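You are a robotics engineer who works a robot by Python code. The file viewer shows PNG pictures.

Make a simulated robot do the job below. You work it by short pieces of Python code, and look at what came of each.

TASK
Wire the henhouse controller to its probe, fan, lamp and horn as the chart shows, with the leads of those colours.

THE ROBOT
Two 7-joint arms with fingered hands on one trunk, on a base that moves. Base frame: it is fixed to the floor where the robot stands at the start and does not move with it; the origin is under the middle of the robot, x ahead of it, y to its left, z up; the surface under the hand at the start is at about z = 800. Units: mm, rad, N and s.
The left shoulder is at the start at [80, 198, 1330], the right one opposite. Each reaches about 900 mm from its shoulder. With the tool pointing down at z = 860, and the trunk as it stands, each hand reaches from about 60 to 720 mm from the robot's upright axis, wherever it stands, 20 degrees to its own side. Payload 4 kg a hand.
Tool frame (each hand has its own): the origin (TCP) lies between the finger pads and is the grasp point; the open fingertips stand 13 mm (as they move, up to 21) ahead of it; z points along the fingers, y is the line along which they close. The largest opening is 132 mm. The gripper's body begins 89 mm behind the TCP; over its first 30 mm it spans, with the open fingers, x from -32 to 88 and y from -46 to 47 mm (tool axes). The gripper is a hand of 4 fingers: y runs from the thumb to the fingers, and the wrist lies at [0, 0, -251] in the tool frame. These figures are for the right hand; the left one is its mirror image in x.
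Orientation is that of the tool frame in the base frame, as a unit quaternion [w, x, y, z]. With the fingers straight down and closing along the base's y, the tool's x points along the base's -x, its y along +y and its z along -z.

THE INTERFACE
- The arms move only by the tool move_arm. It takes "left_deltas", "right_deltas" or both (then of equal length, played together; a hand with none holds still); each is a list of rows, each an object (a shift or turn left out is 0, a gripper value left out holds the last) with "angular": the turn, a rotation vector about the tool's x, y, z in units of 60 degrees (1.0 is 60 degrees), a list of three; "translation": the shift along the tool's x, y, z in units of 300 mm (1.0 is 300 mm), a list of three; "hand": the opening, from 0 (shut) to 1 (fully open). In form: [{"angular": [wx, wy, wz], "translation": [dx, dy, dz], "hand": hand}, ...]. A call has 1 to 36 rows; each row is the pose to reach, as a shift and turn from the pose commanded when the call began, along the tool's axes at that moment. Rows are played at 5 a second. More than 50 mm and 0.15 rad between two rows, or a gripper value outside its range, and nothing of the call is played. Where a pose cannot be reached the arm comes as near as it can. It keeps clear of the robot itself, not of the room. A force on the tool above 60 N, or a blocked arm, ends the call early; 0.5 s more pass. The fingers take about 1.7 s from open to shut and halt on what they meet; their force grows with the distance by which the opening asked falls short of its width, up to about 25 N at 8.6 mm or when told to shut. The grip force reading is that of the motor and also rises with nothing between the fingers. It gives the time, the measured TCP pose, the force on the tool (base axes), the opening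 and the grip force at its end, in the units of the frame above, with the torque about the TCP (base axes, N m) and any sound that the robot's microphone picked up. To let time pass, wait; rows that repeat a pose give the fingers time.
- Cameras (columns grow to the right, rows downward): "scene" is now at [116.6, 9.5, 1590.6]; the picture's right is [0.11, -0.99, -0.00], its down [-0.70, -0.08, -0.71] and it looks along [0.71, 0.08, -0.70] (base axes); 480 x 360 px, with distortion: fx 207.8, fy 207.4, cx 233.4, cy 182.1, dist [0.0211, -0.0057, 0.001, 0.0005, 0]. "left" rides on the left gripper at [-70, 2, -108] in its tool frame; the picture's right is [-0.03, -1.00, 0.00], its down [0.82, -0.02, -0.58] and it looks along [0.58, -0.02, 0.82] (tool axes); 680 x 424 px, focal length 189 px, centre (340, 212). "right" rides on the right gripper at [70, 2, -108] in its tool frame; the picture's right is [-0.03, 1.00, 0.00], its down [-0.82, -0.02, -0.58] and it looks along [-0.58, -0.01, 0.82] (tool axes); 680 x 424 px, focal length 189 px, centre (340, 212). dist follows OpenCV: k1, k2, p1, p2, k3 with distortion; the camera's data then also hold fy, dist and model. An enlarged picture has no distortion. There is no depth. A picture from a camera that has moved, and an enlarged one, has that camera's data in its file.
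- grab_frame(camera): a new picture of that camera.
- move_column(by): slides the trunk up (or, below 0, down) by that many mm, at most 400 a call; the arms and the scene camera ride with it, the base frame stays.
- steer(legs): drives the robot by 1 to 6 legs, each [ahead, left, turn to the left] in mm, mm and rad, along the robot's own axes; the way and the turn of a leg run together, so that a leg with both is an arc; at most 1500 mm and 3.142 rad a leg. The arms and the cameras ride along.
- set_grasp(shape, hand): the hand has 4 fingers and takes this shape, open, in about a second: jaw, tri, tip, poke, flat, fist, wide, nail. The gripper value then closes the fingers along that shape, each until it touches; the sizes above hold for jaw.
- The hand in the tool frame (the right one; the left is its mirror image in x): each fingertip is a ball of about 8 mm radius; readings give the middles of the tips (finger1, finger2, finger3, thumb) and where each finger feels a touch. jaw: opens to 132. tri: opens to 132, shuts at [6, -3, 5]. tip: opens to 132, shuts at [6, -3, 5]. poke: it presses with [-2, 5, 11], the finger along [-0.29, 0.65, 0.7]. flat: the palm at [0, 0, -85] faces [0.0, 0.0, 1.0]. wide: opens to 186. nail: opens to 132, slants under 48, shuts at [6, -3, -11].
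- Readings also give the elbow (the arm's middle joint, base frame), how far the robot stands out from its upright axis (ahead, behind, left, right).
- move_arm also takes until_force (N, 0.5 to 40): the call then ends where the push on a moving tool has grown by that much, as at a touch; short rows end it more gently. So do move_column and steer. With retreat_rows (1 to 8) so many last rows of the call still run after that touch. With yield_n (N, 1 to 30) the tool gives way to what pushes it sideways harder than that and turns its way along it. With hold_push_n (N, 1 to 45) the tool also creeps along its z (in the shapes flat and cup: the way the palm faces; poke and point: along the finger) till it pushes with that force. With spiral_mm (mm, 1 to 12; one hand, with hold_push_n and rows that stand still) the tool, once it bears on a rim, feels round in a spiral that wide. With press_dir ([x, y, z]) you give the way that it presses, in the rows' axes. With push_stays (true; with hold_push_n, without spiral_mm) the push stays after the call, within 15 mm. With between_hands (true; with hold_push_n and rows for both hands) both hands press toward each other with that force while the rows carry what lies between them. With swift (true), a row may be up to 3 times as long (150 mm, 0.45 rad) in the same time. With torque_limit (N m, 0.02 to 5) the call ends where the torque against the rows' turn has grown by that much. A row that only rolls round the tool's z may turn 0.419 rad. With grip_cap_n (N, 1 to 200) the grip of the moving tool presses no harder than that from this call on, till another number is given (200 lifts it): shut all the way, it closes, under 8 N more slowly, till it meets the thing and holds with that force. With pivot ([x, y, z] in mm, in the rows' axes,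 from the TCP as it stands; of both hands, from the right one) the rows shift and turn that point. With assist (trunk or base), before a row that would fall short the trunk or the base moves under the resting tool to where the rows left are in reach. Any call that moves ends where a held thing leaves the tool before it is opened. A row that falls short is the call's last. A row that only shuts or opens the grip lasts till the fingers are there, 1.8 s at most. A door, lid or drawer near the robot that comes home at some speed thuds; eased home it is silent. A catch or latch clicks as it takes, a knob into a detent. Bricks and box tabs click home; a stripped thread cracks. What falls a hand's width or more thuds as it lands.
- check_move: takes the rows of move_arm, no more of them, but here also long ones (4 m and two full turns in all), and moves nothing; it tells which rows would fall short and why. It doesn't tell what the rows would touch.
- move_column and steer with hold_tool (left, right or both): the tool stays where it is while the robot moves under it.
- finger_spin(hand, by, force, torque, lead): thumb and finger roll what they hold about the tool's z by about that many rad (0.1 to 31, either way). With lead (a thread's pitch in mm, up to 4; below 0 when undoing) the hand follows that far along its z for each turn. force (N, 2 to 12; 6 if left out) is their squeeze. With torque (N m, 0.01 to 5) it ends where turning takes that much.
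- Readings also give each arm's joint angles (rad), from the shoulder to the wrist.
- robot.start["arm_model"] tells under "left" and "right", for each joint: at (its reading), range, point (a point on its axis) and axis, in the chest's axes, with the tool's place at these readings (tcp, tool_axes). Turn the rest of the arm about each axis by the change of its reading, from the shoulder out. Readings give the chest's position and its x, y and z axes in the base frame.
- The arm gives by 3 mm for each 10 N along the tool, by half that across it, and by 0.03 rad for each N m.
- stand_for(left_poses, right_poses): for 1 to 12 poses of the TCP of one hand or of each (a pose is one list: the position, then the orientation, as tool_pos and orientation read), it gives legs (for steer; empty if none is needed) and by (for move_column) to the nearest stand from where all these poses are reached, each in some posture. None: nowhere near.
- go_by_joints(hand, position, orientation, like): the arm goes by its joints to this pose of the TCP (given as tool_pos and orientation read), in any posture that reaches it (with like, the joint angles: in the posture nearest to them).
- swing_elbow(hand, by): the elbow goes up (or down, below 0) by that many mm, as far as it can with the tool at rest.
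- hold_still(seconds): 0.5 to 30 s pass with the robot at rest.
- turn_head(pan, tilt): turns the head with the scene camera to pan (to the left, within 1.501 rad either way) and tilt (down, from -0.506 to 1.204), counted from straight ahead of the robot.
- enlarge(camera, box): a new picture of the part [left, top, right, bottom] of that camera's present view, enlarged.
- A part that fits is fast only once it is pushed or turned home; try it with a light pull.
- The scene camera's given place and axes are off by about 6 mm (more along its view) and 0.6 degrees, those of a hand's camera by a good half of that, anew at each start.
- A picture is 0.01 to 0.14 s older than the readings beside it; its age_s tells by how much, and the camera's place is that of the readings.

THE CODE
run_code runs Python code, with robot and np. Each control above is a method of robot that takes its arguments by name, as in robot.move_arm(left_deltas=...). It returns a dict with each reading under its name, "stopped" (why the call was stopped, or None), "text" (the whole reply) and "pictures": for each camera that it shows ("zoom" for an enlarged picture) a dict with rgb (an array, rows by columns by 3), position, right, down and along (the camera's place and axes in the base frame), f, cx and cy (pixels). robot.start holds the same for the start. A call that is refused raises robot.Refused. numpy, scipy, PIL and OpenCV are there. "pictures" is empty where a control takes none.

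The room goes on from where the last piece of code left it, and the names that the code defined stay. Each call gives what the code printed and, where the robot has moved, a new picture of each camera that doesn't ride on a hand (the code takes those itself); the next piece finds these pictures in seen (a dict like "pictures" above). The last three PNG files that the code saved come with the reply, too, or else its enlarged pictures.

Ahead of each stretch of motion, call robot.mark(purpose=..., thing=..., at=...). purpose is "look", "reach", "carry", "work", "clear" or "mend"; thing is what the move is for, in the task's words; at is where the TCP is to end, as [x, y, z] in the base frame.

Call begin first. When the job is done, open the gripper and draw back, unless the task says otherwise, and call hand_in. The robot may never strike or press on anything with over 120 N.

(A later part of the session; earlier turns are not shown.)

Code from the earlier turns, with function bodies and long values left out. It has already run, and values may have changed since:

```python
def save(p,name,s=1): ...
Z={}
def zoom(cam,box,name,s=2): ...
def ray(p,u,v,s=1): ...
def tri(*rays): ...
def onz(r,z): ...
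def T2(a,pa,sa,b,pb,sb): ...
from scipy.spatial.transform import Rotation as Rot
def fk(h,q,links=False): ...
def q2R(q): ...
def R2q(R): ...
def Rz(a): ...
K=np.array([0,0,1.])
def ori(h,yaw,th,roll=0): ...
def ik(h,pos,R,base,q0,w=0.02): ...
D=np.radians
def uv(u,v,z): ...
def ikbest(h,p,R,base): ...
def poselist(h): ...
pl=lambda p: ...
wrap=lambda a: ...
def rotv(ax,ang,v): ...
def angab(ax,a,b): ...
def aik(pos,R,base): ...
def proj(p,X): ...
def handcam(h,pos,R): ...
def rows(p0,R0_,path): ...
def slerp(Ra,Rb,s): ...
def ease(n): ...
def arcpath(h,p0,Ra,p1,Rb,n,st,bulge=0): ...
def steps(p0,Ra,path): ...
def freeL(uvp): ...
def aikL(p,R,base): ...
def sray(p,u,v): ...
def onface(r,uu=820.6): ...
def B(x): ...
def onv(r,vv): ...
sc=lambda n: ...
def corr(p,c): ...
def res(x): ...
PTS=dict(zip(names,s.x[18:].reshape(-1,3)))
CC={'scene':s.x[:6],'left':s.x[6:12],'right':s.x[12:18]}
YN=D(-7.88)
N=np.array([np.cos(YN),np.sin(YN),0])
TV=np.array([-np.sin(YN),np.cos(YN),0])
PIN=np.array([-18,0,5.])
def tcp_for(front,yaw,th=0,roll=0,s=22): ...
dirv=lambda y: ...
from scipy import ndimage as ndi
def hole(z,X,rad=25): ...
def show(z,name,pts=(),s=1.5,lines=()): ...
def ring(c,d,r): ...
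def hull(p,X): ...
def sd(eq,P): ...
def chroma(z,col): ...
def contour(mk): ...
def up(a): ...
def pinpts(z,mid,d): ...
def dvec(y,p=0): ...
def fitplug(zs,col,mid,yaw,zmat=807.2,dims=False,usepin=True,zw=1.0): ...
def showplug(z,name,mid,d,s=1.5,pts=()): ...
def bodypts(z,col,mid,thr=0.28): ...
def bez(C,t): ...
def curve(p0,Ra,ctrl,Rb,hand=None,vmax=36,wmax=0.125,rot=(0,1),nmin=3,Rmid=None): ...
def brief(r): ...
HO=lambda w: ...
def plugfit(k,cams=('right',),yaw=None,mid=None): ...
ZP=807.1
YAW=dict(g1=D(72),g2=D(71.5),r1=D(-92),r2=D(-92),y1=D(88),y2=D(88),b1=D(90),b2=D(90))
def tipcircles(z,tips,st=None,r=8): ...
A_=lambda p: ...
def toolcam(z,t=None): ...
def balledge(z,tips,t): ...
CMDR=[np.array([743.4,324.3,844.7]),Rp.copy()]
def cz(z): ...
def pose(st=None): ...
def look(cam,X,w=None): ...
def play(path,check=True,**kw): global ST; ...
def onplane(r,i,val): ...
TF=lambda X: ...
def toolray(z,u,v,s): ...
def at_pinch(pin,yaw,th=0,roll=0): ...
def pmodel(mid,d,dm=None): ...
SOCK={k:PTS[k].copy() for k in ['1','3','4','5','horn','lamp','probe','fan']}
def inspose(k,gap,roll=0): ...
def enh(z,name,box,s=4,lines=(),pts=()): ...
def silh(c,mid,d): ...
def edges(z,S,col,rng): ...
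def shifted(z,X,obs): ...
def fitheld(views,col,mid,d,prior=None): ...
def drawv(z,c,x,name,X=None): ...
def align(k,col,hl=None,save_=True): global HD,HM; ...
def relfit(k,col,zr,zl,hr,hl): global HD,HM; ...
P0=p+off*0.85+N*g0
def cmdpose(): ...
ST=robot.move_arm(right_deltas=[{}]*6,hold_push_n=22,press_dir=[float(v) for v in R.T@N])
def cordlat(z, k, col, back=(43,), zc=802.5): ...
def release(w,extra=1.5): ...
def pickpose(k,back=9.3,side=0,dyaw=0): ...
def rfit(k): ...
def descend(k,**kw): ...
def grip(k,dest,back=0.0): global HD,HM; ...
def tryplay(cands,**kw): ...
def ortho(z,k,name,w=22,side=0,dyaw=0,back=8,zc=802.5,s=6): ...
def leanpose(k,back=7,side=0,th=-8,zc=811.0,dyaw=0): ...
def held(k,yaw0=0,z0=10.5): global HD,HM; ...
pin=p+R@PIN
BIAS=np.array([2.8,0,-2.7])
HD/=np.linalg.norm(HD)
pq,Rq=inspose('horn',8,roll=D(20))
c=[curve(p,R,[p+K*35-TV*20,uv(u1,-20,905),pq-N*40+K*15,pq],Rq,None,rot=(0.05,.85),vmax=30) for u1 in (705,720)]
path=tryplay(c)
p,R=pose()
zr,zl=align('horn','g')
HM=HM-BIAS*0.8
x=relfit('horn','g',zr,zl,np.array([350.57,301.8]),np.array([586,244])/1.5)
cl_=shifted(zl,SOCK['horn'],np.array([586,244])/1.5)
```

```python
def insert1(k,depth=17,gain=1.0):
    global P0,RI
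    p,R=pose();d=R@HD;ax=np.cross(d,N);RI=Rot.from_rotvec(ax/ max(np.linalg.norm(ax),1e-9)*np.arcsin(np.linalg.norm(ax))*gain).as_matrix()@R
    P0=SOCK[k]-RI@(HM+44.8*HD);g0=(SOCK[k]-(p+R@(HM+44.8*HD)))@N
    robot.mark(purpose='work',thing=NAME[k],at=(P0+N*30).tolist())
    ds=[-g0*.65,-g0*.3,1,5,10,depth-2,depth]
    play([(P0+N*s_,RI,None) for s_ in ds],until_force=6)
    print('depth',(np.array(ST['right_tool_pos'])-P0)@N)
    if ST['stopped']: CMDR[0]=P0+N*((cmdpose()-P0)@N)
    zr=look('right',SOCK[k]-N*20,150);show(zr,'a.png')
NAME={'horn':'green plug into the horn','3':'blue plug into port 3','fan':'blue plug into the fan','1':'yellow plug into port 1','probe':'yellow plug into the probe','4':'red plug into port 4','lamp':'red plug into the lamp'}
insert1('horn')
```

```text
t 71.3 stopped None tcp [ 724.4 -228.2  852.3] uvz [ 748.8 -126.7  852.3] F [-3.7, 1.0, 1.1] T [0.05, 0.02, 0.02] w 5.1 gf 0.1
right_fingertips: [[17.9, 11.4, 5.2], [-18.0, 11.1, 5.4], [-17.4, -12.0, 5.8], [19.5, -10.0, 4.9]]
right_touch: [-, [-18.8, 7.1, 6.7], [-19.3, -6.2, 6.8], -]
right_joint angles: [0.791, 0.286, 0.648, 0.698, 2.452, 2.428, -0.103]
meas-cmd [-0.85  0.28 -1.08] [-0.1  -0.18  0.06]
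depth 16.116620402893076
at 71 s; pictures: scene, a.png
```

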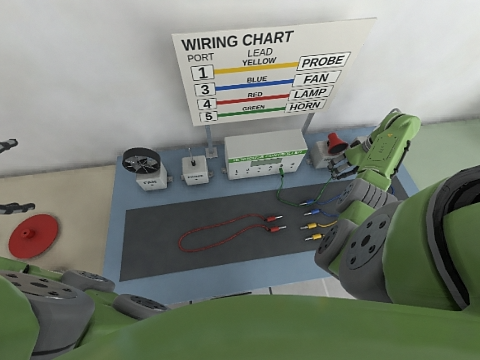

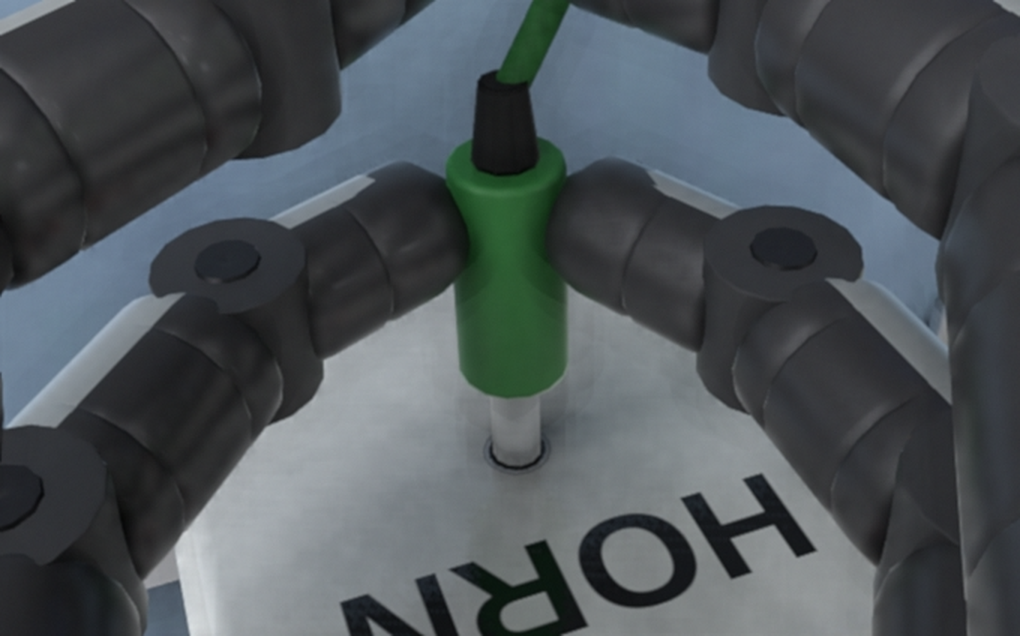

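```python
def home(k,to=37.5,shut=True):
    p,R=pose();s0=(p-P0)@N
    pre=[(p,R,0.0)] if shut else []
    play(pre+[(P0+N*s_,RI,None) for s_ in list(np.arange(s0+4,to-1,4))+[to,to]],until_force=24,check=False)
    if ST['stopped']: CMDR[0]=P0+N*((cmdpose()-P0)@N)
    print('depth',(np.array(ST['right_tool_pos'])-P0)@N,'cmd',(CMDR[0]-P0)@N)
    zr=look('right',SOCK[k]-N*20,150);show(zr,'a.png')
home('horn')
zl=look('left',SOCK['horn']-N*20,56);show(zl,'b.png')
```

```text
t 73.4 stopped None tcp [ 744.3 -233.5  857. ] uvz [ 769.3 -129.3  857. ] F [-9.8, -1.7, 8.1] T [0.0, -0.02, -0.03] w 0.9 gf 18.9
right_fingertips: [[19.1, 5.7, 3.1], [-17.9, 9.0, 4.6], [-17.4, -8.1, 3.7], [18.9, -3.7, 3.7]]
right_touch: [-, [-18.9, 6.8, 11.7], [-21.1, -5.5, 12.1], -]
right_joint angles: [0.764, 0.38, 0.572, 0.667, 2.492, 2.381, -0.045]
meas-cmd [-1.26 -2.21  3.62] [ 0.1  -0.56  0.12]
depth 36.55533582527698 cmd 37.50000000000006
at 73 s; pictures: scene, a.png, b.png
```

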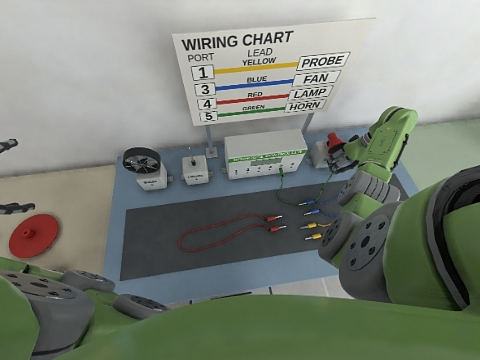

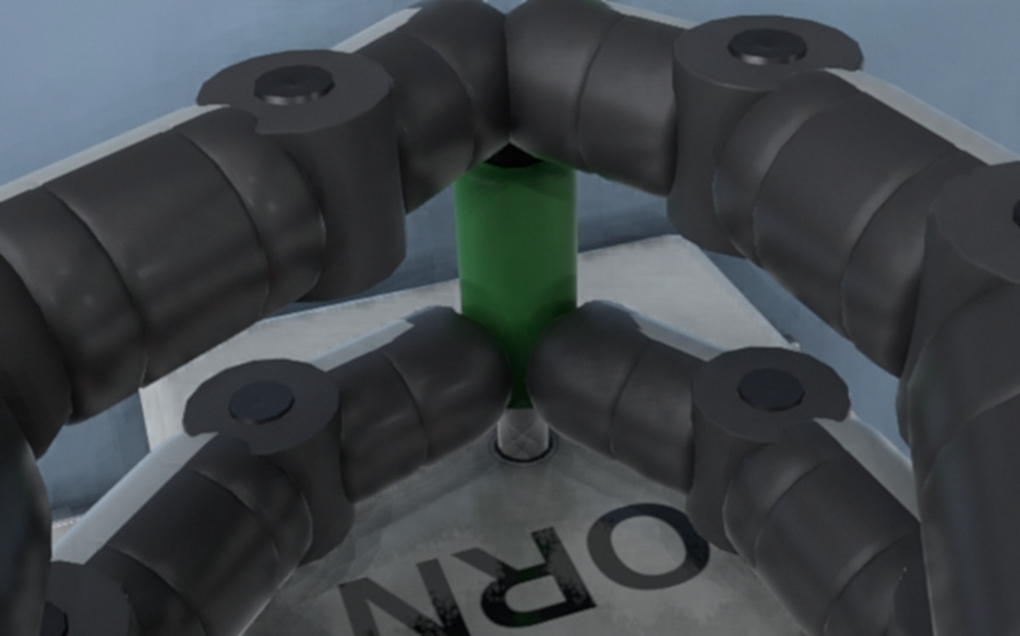

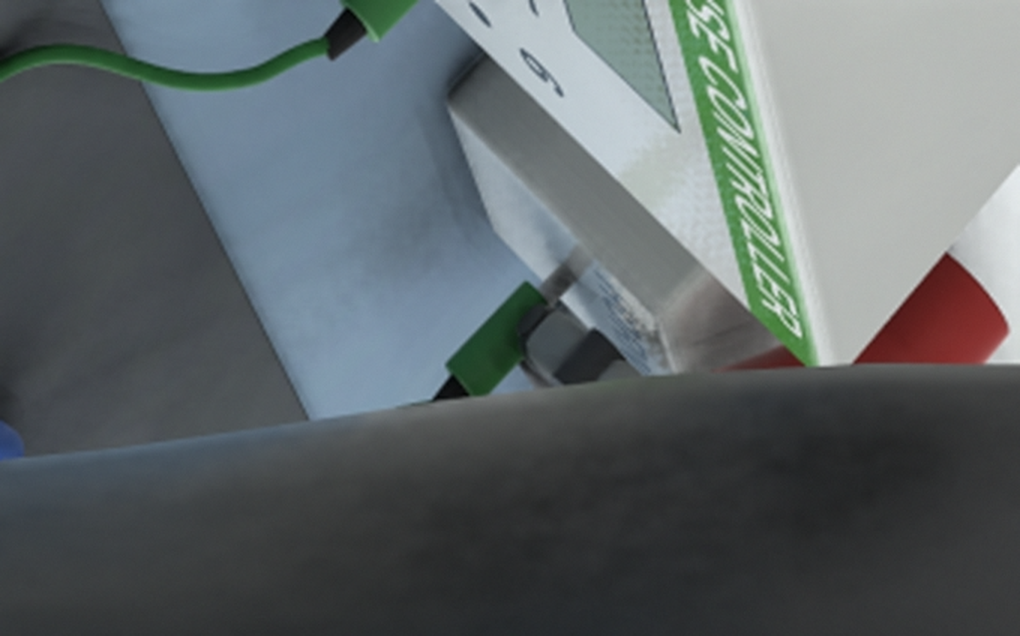

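```python
p,R=pose();Q0=P0+RI[:,2]*2.7
robot.mark(purpose='mend',thing='green plug in the horn (fingers slid along it)',at=(Q0-N*1.5).tolist())
play([(p,R,HO(21))],check=False)
play([(P0+N*30,RI,None),(P0+N*16+RI[:,2]*1,RI,None),(Q0+N*3,RI,None),(Q0-N*1.5,RI,None)],check=False)
p,R=pose();zr=look('right',SOCK['horn']-N*45,150);zl=look('left',SOCK['horn']-N*30,56)
showplug(zr,'a.png',SOCK['horn']-N*29.5,N);show(zl,'b.png')
```

```text
t 75.9 stopped None tcp [ 745.4 -231.   856. ] uvz [ 770.  -126.6  856. ] F [0.6, -0.4, -0.3] T [0.02, 0.0, -0.06] w 21.8 gf 0.1
right_mean force: [-1.66, 0.26, 0.93]
right_fingertips: [[17.9, 18.6, 4.4], [-17.8, 19.2, 4.8], [-18.7, -19.5, 5.6], [18.3, -19.1, 5.4]]
right_joint angles: [0.761, 0.382, 0.576, 0.66, 2.482, 2.389, -0.047]
meas-cmd [-0.16  0.29  2.62] [0.03 0.11 0.35]
t 77.2 stopped None tcp [ 707.5 -224.4  852.7] uvz [ 731.6 -125.3  852.7] F [-0.2, 0.0, 0.6] T [0.0, 0.01, -0.01] w 21.8 gf 0.1
right_fingertips: [[17.9, 18.6, 4.4], [-17.8, 19.2, 4.8], [-18.7, -19.5, 5.6], [18.3, -19.1, 5.4]]
right_joint angles: [0.81, 0.211, 0.71, 0.731, 2.412, 2.471, -0.15]
meas-cmd [0.52 0.62 1.86] [ 0.13 -0.01  0.33]
at 77 s; pictures: scene, a.png, b.png
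```

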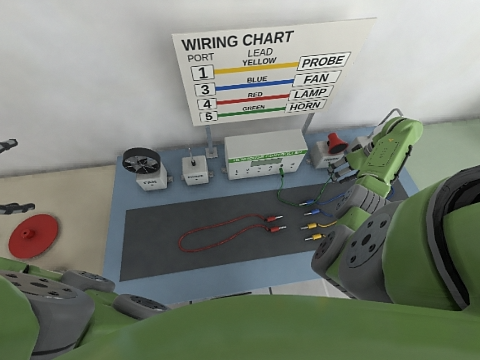

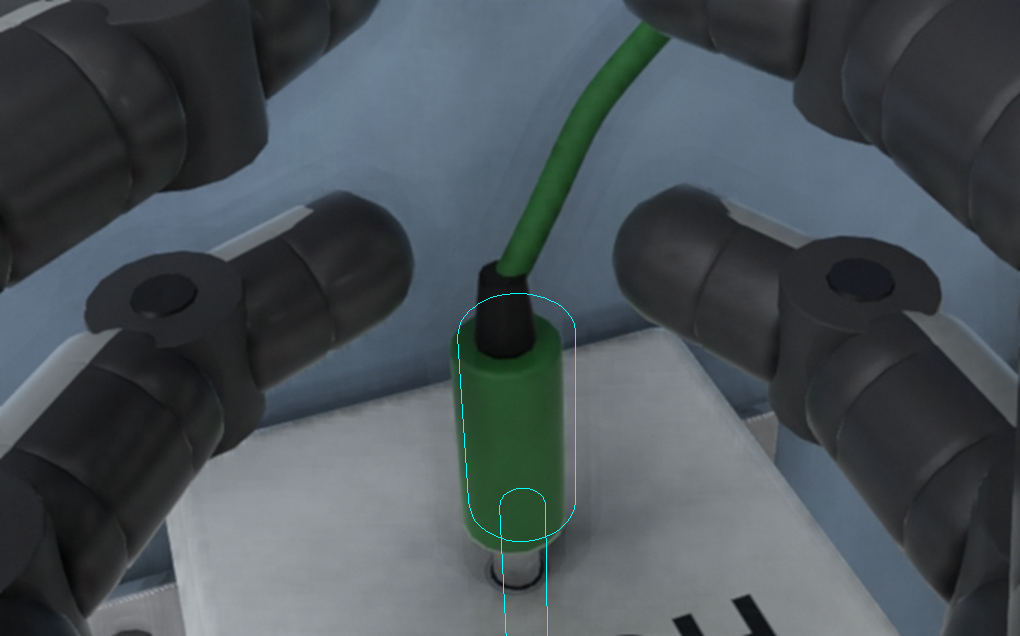

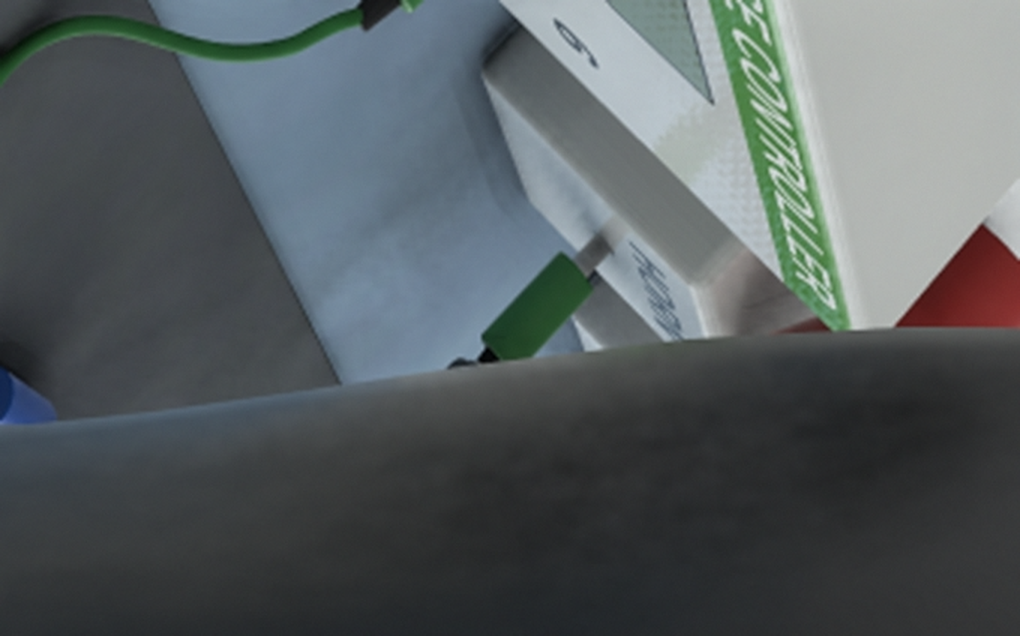

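```python
cl_=shifted(zl,SOCK['horn'],np.array([603,244])/1.5);cr_=shifted(zr,SOCK['horn'],np.array([516,571])/1.5)
x=fitheld([(zr,cr_),(zl,cl_)],'g',SOCK['horn']-N*25,N);print('mid-socket',B(x[:3])-B(SOCK['horn']),np.degrees(x[3]-YN),np.degrees(x[4]))
Xs=onface(ray(cz(zr),516,571,1.5),SOCK['horn']@N);mt=R.T@(x[:3]-SOCK['horn']+Xs-p)+BIAS;print('true mid in tool',mt)
drawv(zr,cr_,x,'a.png')
```

```text
fit med 0.71 [114, 61]
mid-socket [-25.3   0.   -0.5] 0.5140281183930392 0.726765494650514
true mid in tool [-44.96  -1.66   5.82]
at 77 s; pictures: a.png
```

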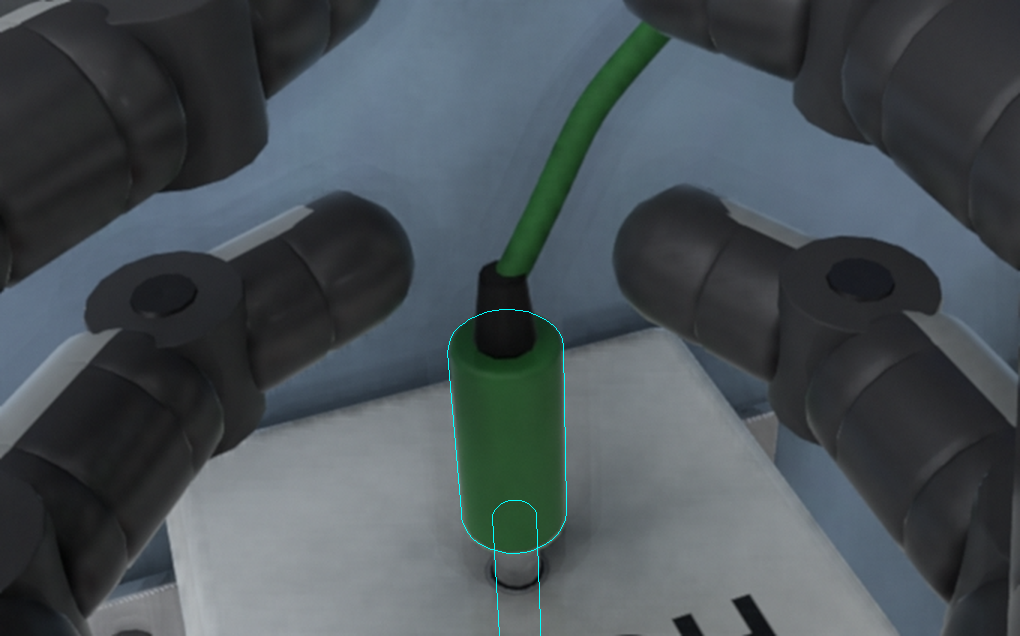

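```python
p,R=pose();Q=p+R@np.array([0,-1.6,1.8])+N*3.5
robot.mark(purpose='work',thing=NAME['horn'],at=(Q+N*12).tolist())
play([(Q,R,HO(12)),(Q,R,0.0),(Q,R,0.0)],check=False)
if ST['stopped']: CMDR[0]=cmdpose();play([(pose()[0],R,0.0)]*2,check=False)
zr=look('right',SOCK['horn']-N*45,150);show(zr,'b.png')
play([(Q+N*s_,R,None) for s_ in (3,6,9,12,15,17.5,19.5,19.5)],until_force=24,check=False)
print('travel',(np.array(ST['right_tool_pos'])-Q)@N)
zr=look('right',SOCK['horn']-N*25,150);show(zr,'a.png');zl=look('left',SOCK['horn']-N*20,56);show(zl,'c.png')
```

```text
t 78.8 stopped None tcp [ 710.  -225.2  850.6] uvz [ 734.2 -125.7  850.6] F [0.3, 1.1, 2.2] T [0.09, -0.03, 0.02] w 0.2 gf 14.4
right_mean force: [-0.23, 0.25, 1.29]
right_fingertips: [[17.6, 7.4, 6.3], [-18.0, 7.1, 7.4], [-17.8, -11.2, 5.2], [18.9, -5.8, 6.8]]
right_touch: [-, [-18.8, 0.6, 5.5], [-19.6, -4.3, 5.5], -]
right_joint angles: [0.806, 0.23, 0.688, 0.726, 2.426, 2.456, -0.136]
meas-cmd [-0.29  1.17  2.  ] [ 0.02 -0.01  0.33]
t 82.5 stopped None tcp [ 722.4 -227.   849.4] uvz [ 746.7 -125.8  849.4] F [-17.8, 6.7, 3.0] T [0.05, 0.04, 0.13] w 0.2 gf 25.3
right_fingertips: [[18.1, 7.9, 6.0], [-17.6, 7.4, 5.6], [-17.5, -8.4, 5.1], [19.1, -2.2, 6.0]]
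right_touch: [-, [-19.3, 2.9, 5.2], [-19.0, -3.5, 5.4], -]
right_joint angles: [0.785, 0.309, 0.616, 0.695, 2.456, 2.414, -0.087]
heard: snap
meas-cmd [-7.21  2.05  0.8 ] [-0.1   0.19  0.6 ]
travel 12.079958313890321
at 86 s; pictures: scene, b.png, a.png, c.png
```

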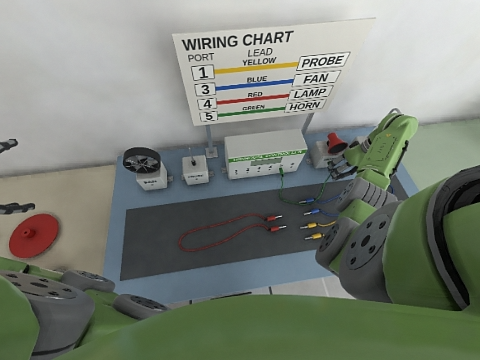

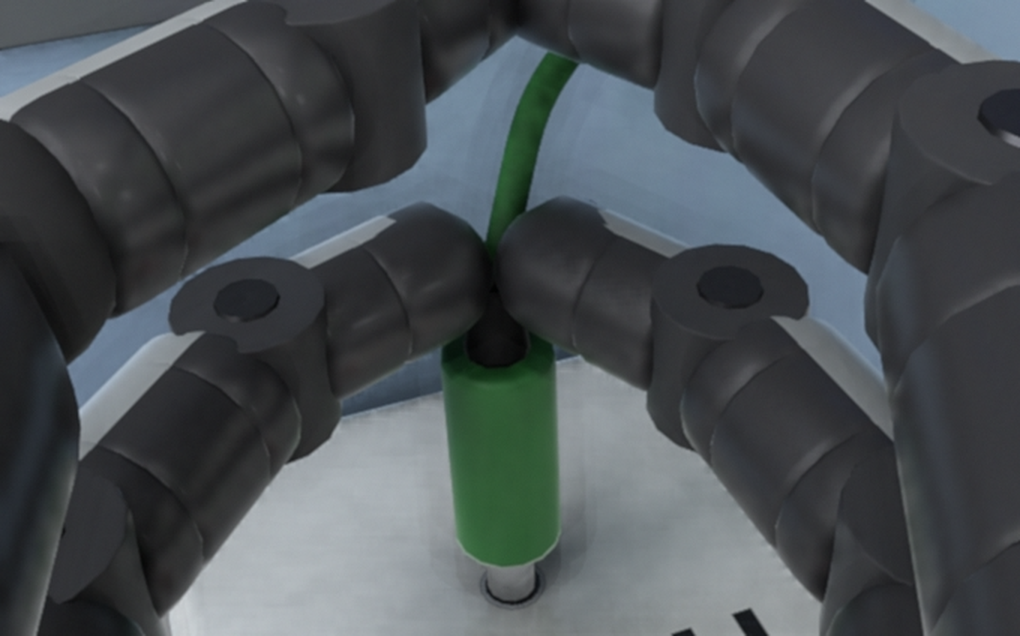

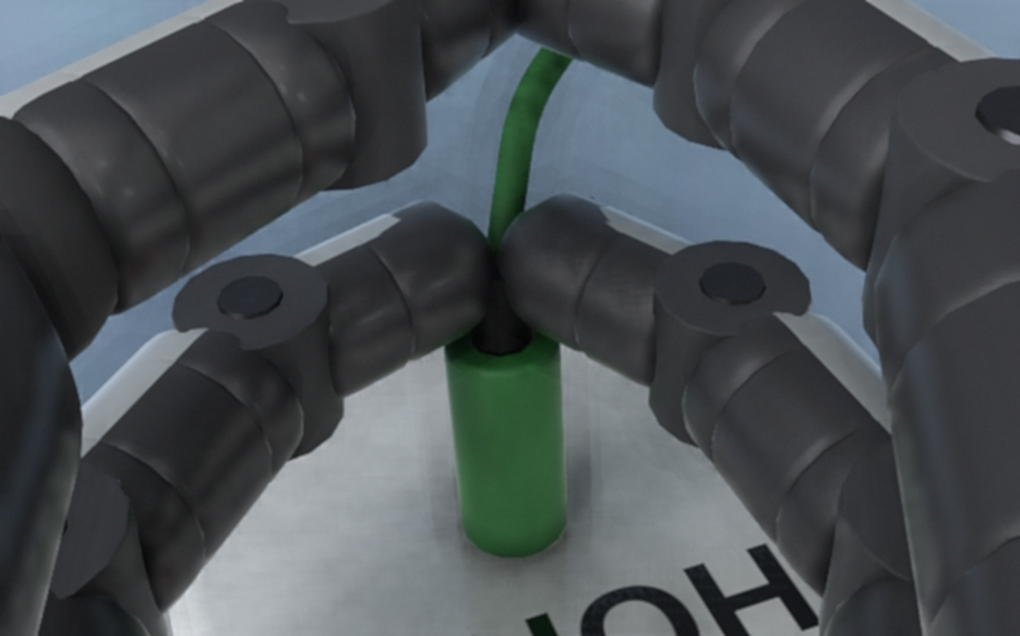

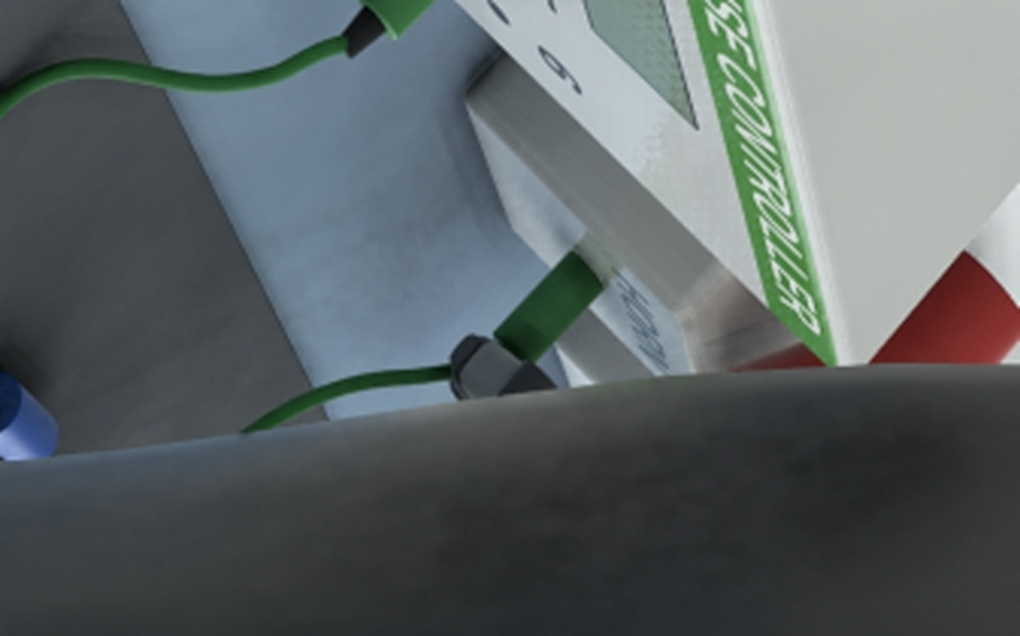

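```python
robot.mark(purpose='work',thing='green plug in the horn, light pull',at=(Q+N*8).tolist())
play([(Q+N*s_,R,None) for s_ in (14.5,10.5,8.2,8.2,8.2)],check=False);print('travel',(np.array(ST['right_tool_pos'])-Q)@N)
z=look('scene',uv(640,20,807),110);show(z,'a.png',[PTS[k+'mid'] for k in ('b1','b2','y1','y2','r1','r2')],2)
zl=look('left',SOCK['horn']-N*20,56);show(zl,'c.png')
```

```text
t 87.2 stopped None tcp [ 719.9 -227.6  849.4] uvz [ 744.3 -126.8  849.4] F [3.4, 0.2, -0.6] T [0.01, -0.02, -0.05] w 0.2 gf 24.7
right_mean force: [2.64, -0.24, -0.61]
right_fingertips: [[18.1, 7.9, 6.0], [-17.6, 7.4, 5.6], [-17.5, -8.4, 5.1], [19.1, -2.2, 6.0]]
right_touch: [-, [-19.0, 2.2, 4.9], [-19.0, -2.8, 4.7], -]
right_joint angles: [0.794, 0.265, 0.654, 0.717, 2.443, 2.436, -0.11]
meas-cmd [ 1.49 -0.1   0.8 ] [0.03 0.11 0.35]
travel 9.685824134452309
at 90 s; pictures: scene, a.png, c.png
```

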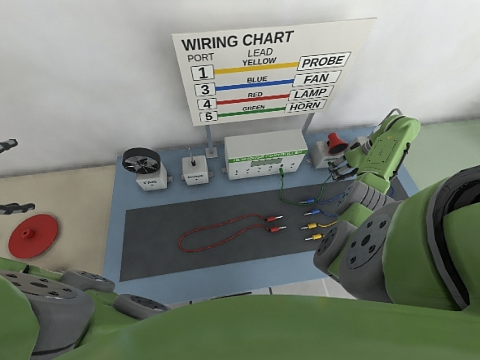

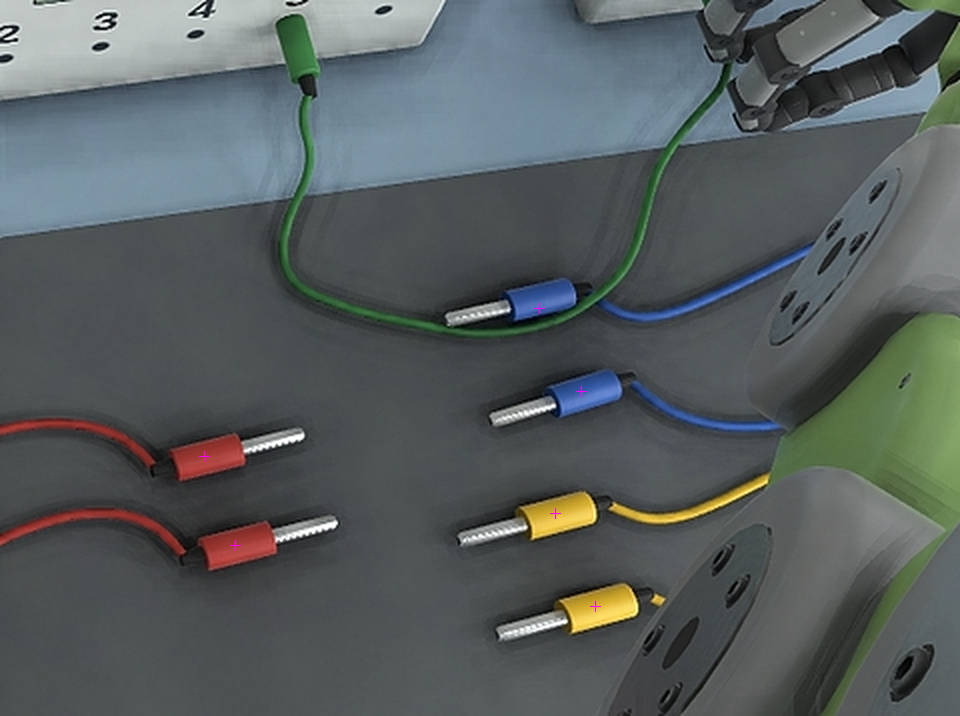

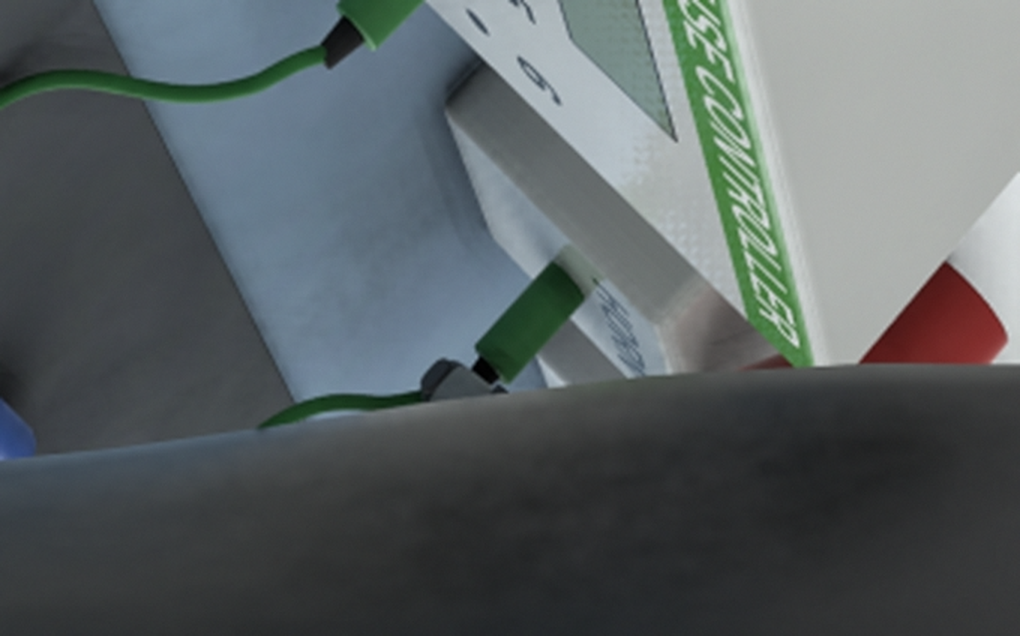

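```python
def trace(zn,cam,pts,s,h=803):
    c=corr(Z[zn],CC[cam]) if isinstance(zn,str) else cz(zn);X=np.array([onz(ray(c,*q,s),h) for q in pts]);return np.linalg.norm(np.diff(X,axis=0),axis=1).sum(),np.array([B(x) for x in X])
L_,X=trace('l_lamp','left',[(222,195),(205,225),(210,270),(240,330),(262,390),(272,450),(262,495),(235,530),(212,538),(190,520),(165,460),(143,390),(134,330),(143,285),(167,243)],1.5);print('blue',L_,X[:,:2].round().tolist())
print('yellow',trace('l_lamp','left',[(95,258),(82,290),(92,330),(113,370),(116,410),(100,450),(78,478),(60,484),(35,465),(17,420),(13,380),(22,340),(34,313)],1.5)[0])
print('green',trace('s_green','scene',[(341,165),(355,195),(400,225),(480,240),(560,258),(605,285),(616,310),(590,338),(530,345),(450,330),(380,302),(320,265),(296,220)],2)[0])
print('red',trace('s_green','scene',[(773,380),(755,345),(700,320),(600,311),(450,302),(320,286),(220,277),(150,287),(105,315),(94,350),(115,380),(200,405),(350,418),(480,411),(600,396),(690,398),(740,420),(758,457)],2)[0])
L_,X=trace(z,'scene',[(305,95),(309,160),(285,230),(290,280),(350,313),(440,331),(520,330),(590,302),(630,260),(650,190),(690,120),(728,70)],2);print(X[:,:2].round().tolist())
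```

```text
blue 699.1396615437278 [[667.0, -39.0], [653.0, -52.0], [655.0, -91.0], [678.0, -163.0], [697.0, -238.0], [706.0, -310.0], [696.0, -350.0], [669.0, -362.0], [648.0, -347.0], [629.0, -306.0], [612.0, -224.0], [599.0, -146.0], [596.0, -92.0], [605.0, -62.0], [624.0, -44.0]]
yellow 343.6880252649821
green 379.44938730439554
red 700.0785029650992
[[786.0, 64.0], [752.0, 72.0], [718.0, 92.0], [694.0, 96.0], [674.0, 73.0], [660.0, 35.0], [655.0, -1.0], [663.0, -37.0], [680.0, -62.0], [713.0, -83.0], [746.0, -115.0], [770.0, -143.0]]
at 90 s; pictures: none, as the robot has not moved
```

```python
for k,px,tp in [('b2',(543,299),(447,320)),('b1',(586,392),(490,421))]:
    m0=onz(ray(cz(z),*px,2),ZP);t0=onz(ray(cz(z),*tp,2),ZP);x=plugfit(k,('scene',),yaw=np.arctan2(*(t0-m0)[[1,0]]),mid=m0);print(B(x[:3]))
zs=look('scene',PTS['b2mid'],70);ortho(zs,'b2','a.png',w=20)
zl=look('left',PTS['b2mid']+TV*40,114);show(zl,'b.png')
zr=robot.grab_frame(camera='right')['pictures']['right'];save(zr,'c.png',1.5)
```

```text
b2 [ 658.29 -103.56  807.1 ] [0.14 1.92 0.  ] yaw 86.4373304676534
[666.3 -12.3 807.1]
b1 [ 612.27 -102.93  807.1 ] [-0.27  1.27  0.  ] yaw 89.96651519504987
[620.6 -18.  807.1]
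at 100 s; pictures: a.png, b.png, c.png
```

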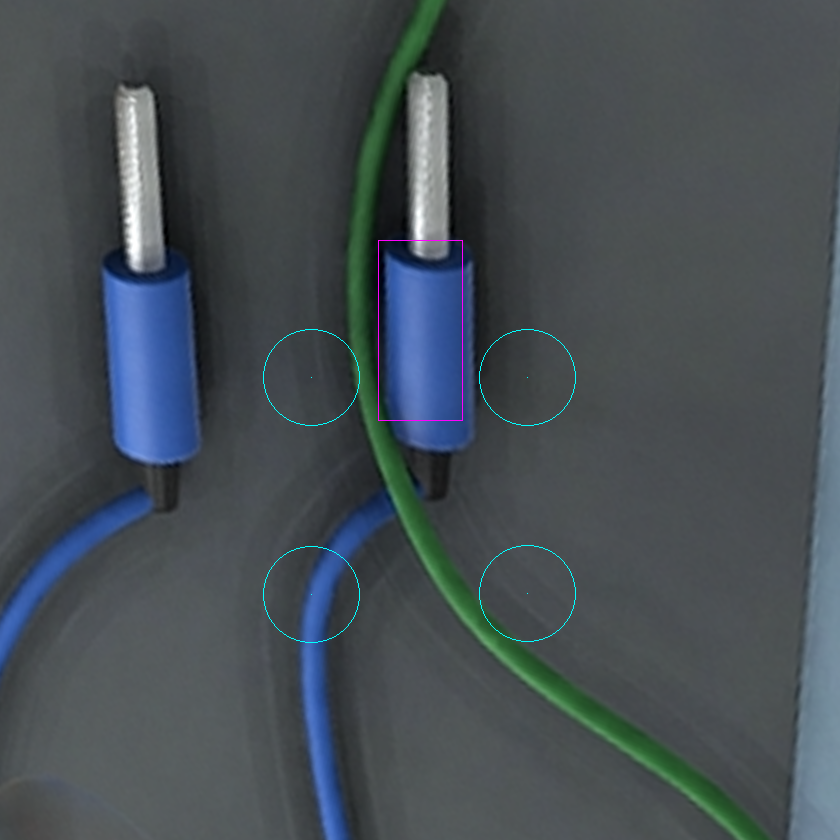

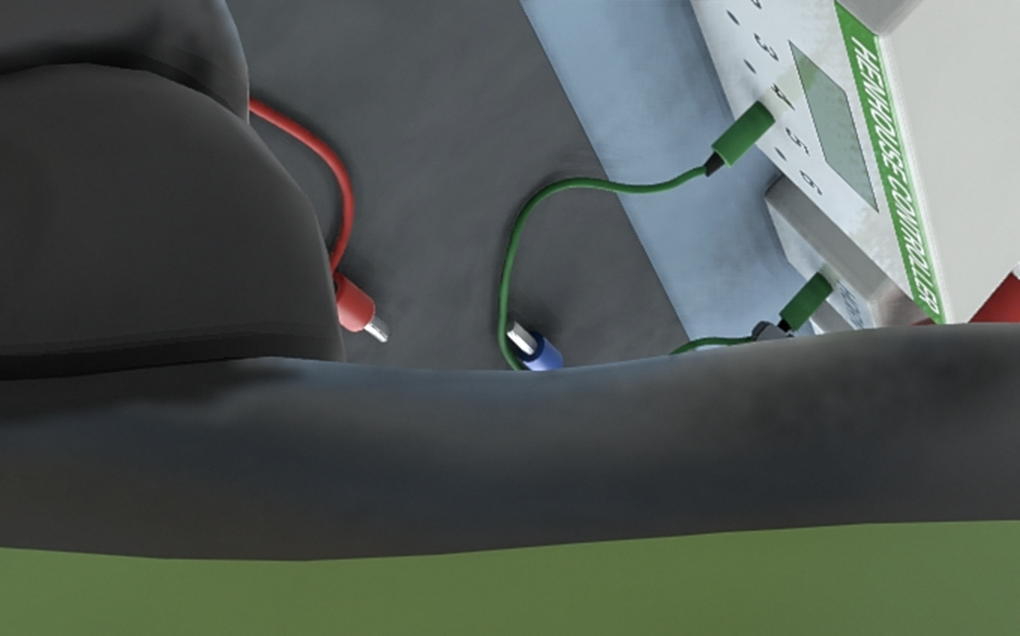

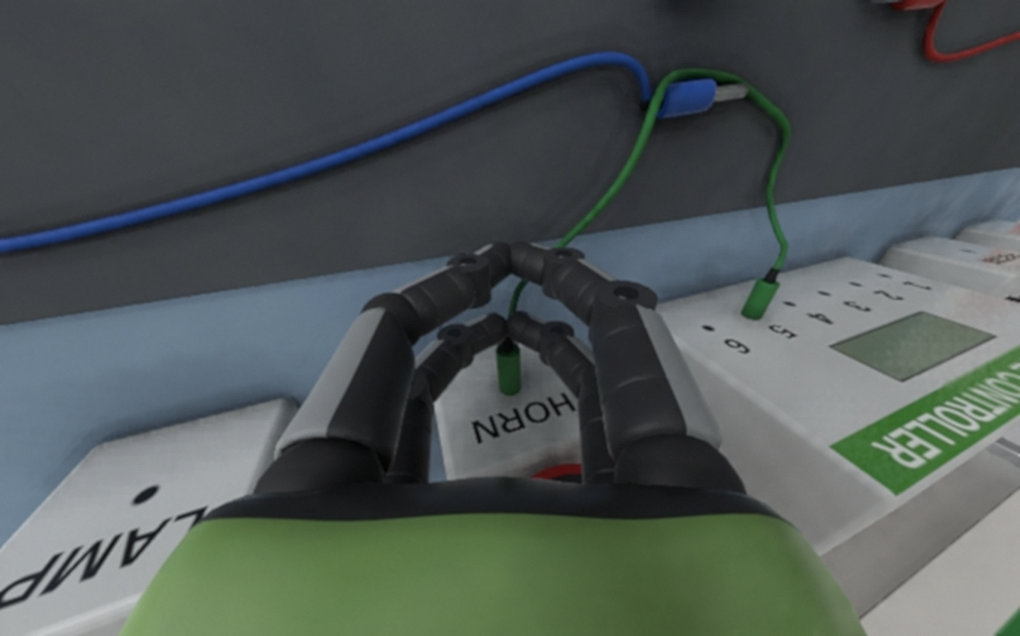

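```python
zr=look('right',uv(690,-50,815),300);zs=look('scene',uv(690,-40,815),80);show(zr,'a.png');show(zs,'b.png',[],2)
cs=cz(zs);cr=cz(zr)
mb=fitplug([zr],'b',PTS['b2mid'],YAW['b2'],zmat=808.7,zw=5,usepin=False);print('b2 by right cam',B(mb[:3]))
ms=onz(ray(cs,*proj(cs,PTS['b2mid'])),808.7);cs=dict(cs);cs['position']=cs['position']+(mb[:3]-ms)
Cs=ndi.gaussian_filter(chroma(zs,'g'),1.);Cr=ndi.gaussian_filter(chroma(zr,'g'),1.5)
GC=[]
for row in range(20,358,8):
    a=Cs[row];
    for i in [i for i in range(2,478) if a[i]>=a[max(0,i-8):i+9].max() and a[i]>18]:
        r_=ray(cs,i+.5,row+.5);hh=np.arange(799,850,.25);X=np.array([onz(r_,h) for h in hh]);q=proj(cr,X)-.5;b=ndi.map_coordinates(Cr,[q[:,1],q[:,0]],order=1)
        if b.max()>18 and X[b.argmax()]@TV<40: GC.append(B(X[b.argmax()]))
print(np.array(GC))
```

```text
b2 by right cam [666.3 -12.3 808.7]
[[ 744.1 -113.2  832. ]
 [ 725.2  -88.   828.8]
 [ 719.4  -82.   830. ]
 [ 713.7  -76.6  831.2]
 [ 708.1  -71.6  832. ]
 [ 702.1  -67.3  833.8]
 [ 696.5  -63.8  834.2]
 [ 691.2  -60.6  834.2]
 [ 686.2  -57.6  833.8]
 [ 681.3  -55.   832.8]
 [ 676.8  -52.1  831. ]
 [ 672.4  -49.3  829. ]
 [ 668.6  -45.8  826. ]
 [ 665.   -41.9  822.5]
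 [ 662.   -36.5  818. ]
 [ 659.4  -30.   813. ]
 [ 657.6  -22.5  806. ]
 [ 660.    34.7  807.2]
 [ 655.    -2.6  806. ]]
at 104 s; pictures: a.png, b.png
```

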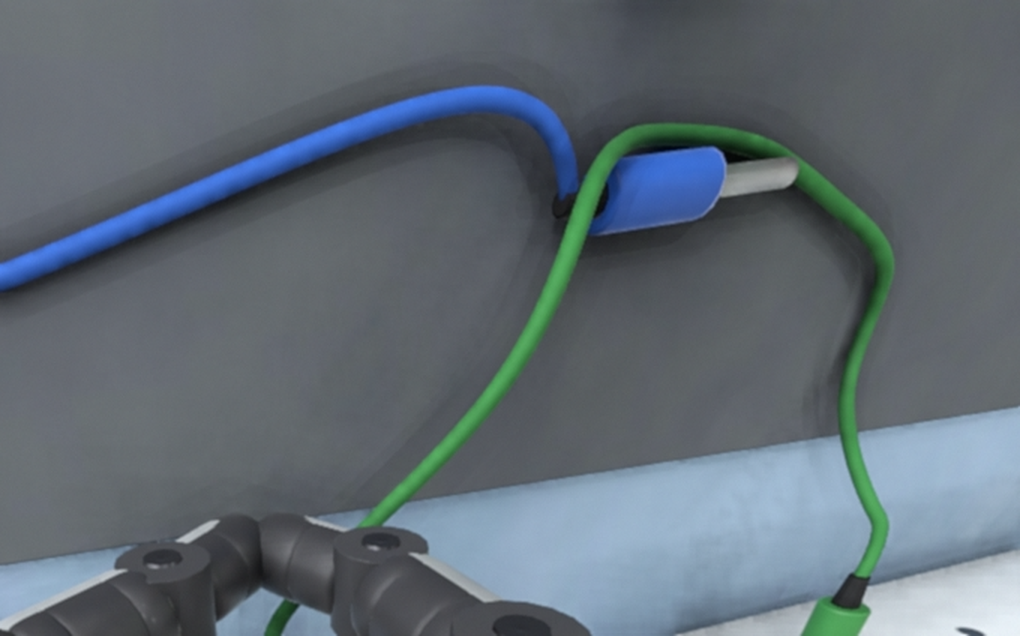

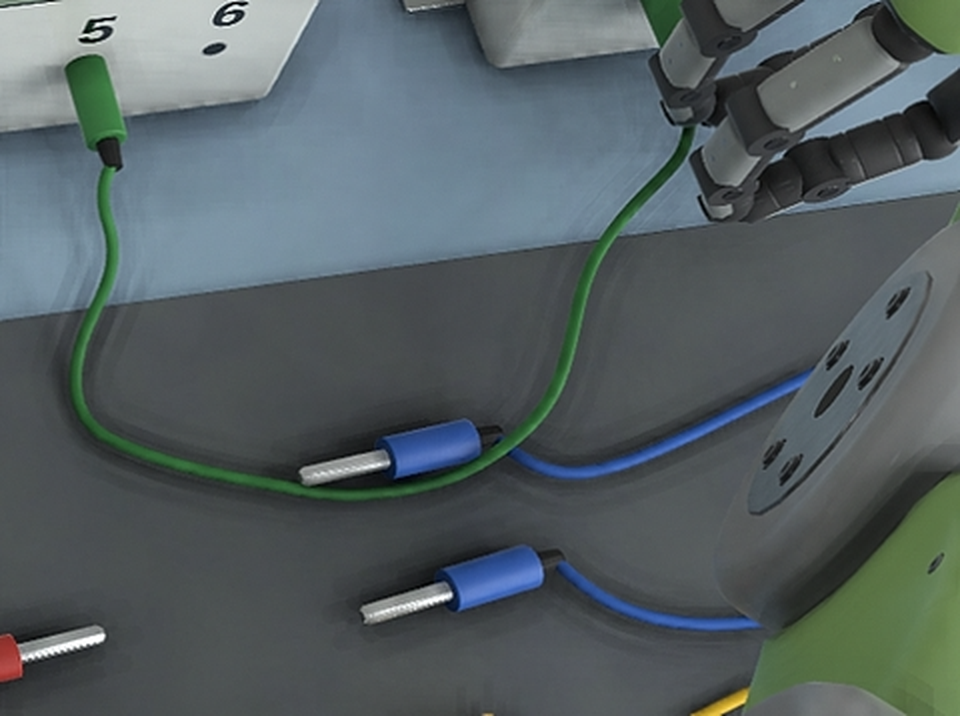

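```python
p,R=pose();Rc=ori('right',YN+D(143),0);pc=uv(698,-66.5,822.5)
robot.mark(purpose='clear',thing='green plug in the horn',at=(p-N*12+K*45).tolist())
p1=p+N*1.5;p2=p-N*14+K*42
play([(p1,R,HO(26)),(p1,R,HO(26)),(p1-N*3-R[:,2]*14,R,None),(p1-N*9-R[:,2]*30+K*2,slerp(R,ori('right',YN,0),.2),None),(p2+K*6,slerp(R,ori('right',YN+D(10),0),.45),None)])
p,R=pose()
c=[curve(p,R,[uv(705,-100,905),pc+K*70,pc+K*38],Rc,None,rot=(0,.95),wmax=.14)]
path=tryplay(c)
robot.mark(purpose='mend',thing='green cord lying across the blue plug',at=pc.tolist())
play(path,check=False)
p,R=pose();zr=look('right',pc,300);show(zr,'a.png',[uv(*g) for g in GC])
```

```text
t 106.5 stopped None tcp [ 705.5 -223.6  898.2] uvz [ 729.5 -124.8  898.2] F [-0.3, -0.2, 0.8] T [0.01, -0.02, 0.02] w 27.3 gf 0.0
right_fingertips: [[18.1, 20.9, 4.3], [-18.0, 22.7, 4.9], [-18.2, -20.8, 6.0], [18.6, -20.8, 4.8]]
right_joint angles: [0.761, 0.026, 0.949, 0.84, 2.241, 2.564, -0.258]
meas-cmd [0.95 1.98 1.6 ] [ 0.02 -0.05  0.12]
candidate 0 20 (np.float64(7.901087634766845), 0.15169734701386858)
Traceback (most recent call last):
  File "code82", line 9, in <module>
    play(path,check=False)
    ~~~~^^^^^^^^^^^^^^^^^^
  File "code31", line 39, in play
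    ST=robot.move_arm(right_deltas=rw,**kw);CMDR[0],CMDR[1]=np.array(path[-1][0]),path[-1][1].copy();brief(ST)
Refused: row 10 steps farther than a row can; nothing moved
at 107 s; pictures: scene
```

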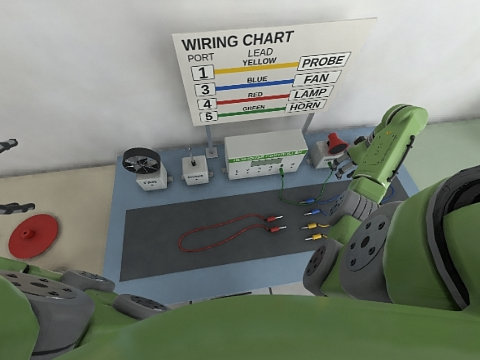

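```python
path=tryplay([curve(p,R,[uv(705,-100,905),pc+K*70,pc+K*38],Rc,None,rot=(0,.95),wmax=.13)])
play(path,check=False)
p,R=pose();zr=look('right',pc+K*10,300);show(zr,'a.png',[uv(*g) for g in GC])
zs=look('scene',uv(690,-40,815),80);show(zs,'b.png',[],2)
```

```text
candidate 0 21 (np.float64(7.763880071083033), 0.14462028923983666)
t 111.1 stopped None tcp [ 682.8 -160.1  863. ] uvz [698.3 -65.  863. ] F [0.0, 0.2, 0.6] T [0.01, 0.0, -0.01] w 27.3 gf 0.0
right_fingertips: [[18.1, 20.9, 4.3], [-18.0, 22.7, 4.9], [-18.2, -20.8, 6.0], [18.6, -20.8, 4.8]]
right_joint angles: [0.614, -0.531, 1.379, 0.855, 2.423, 2.103, -2.25]
meas-cmd [0.51 1.47 2.5 ] [-0.11  0.04  0.04]
at 111 s; pictures: scene, a.png, b.png
```

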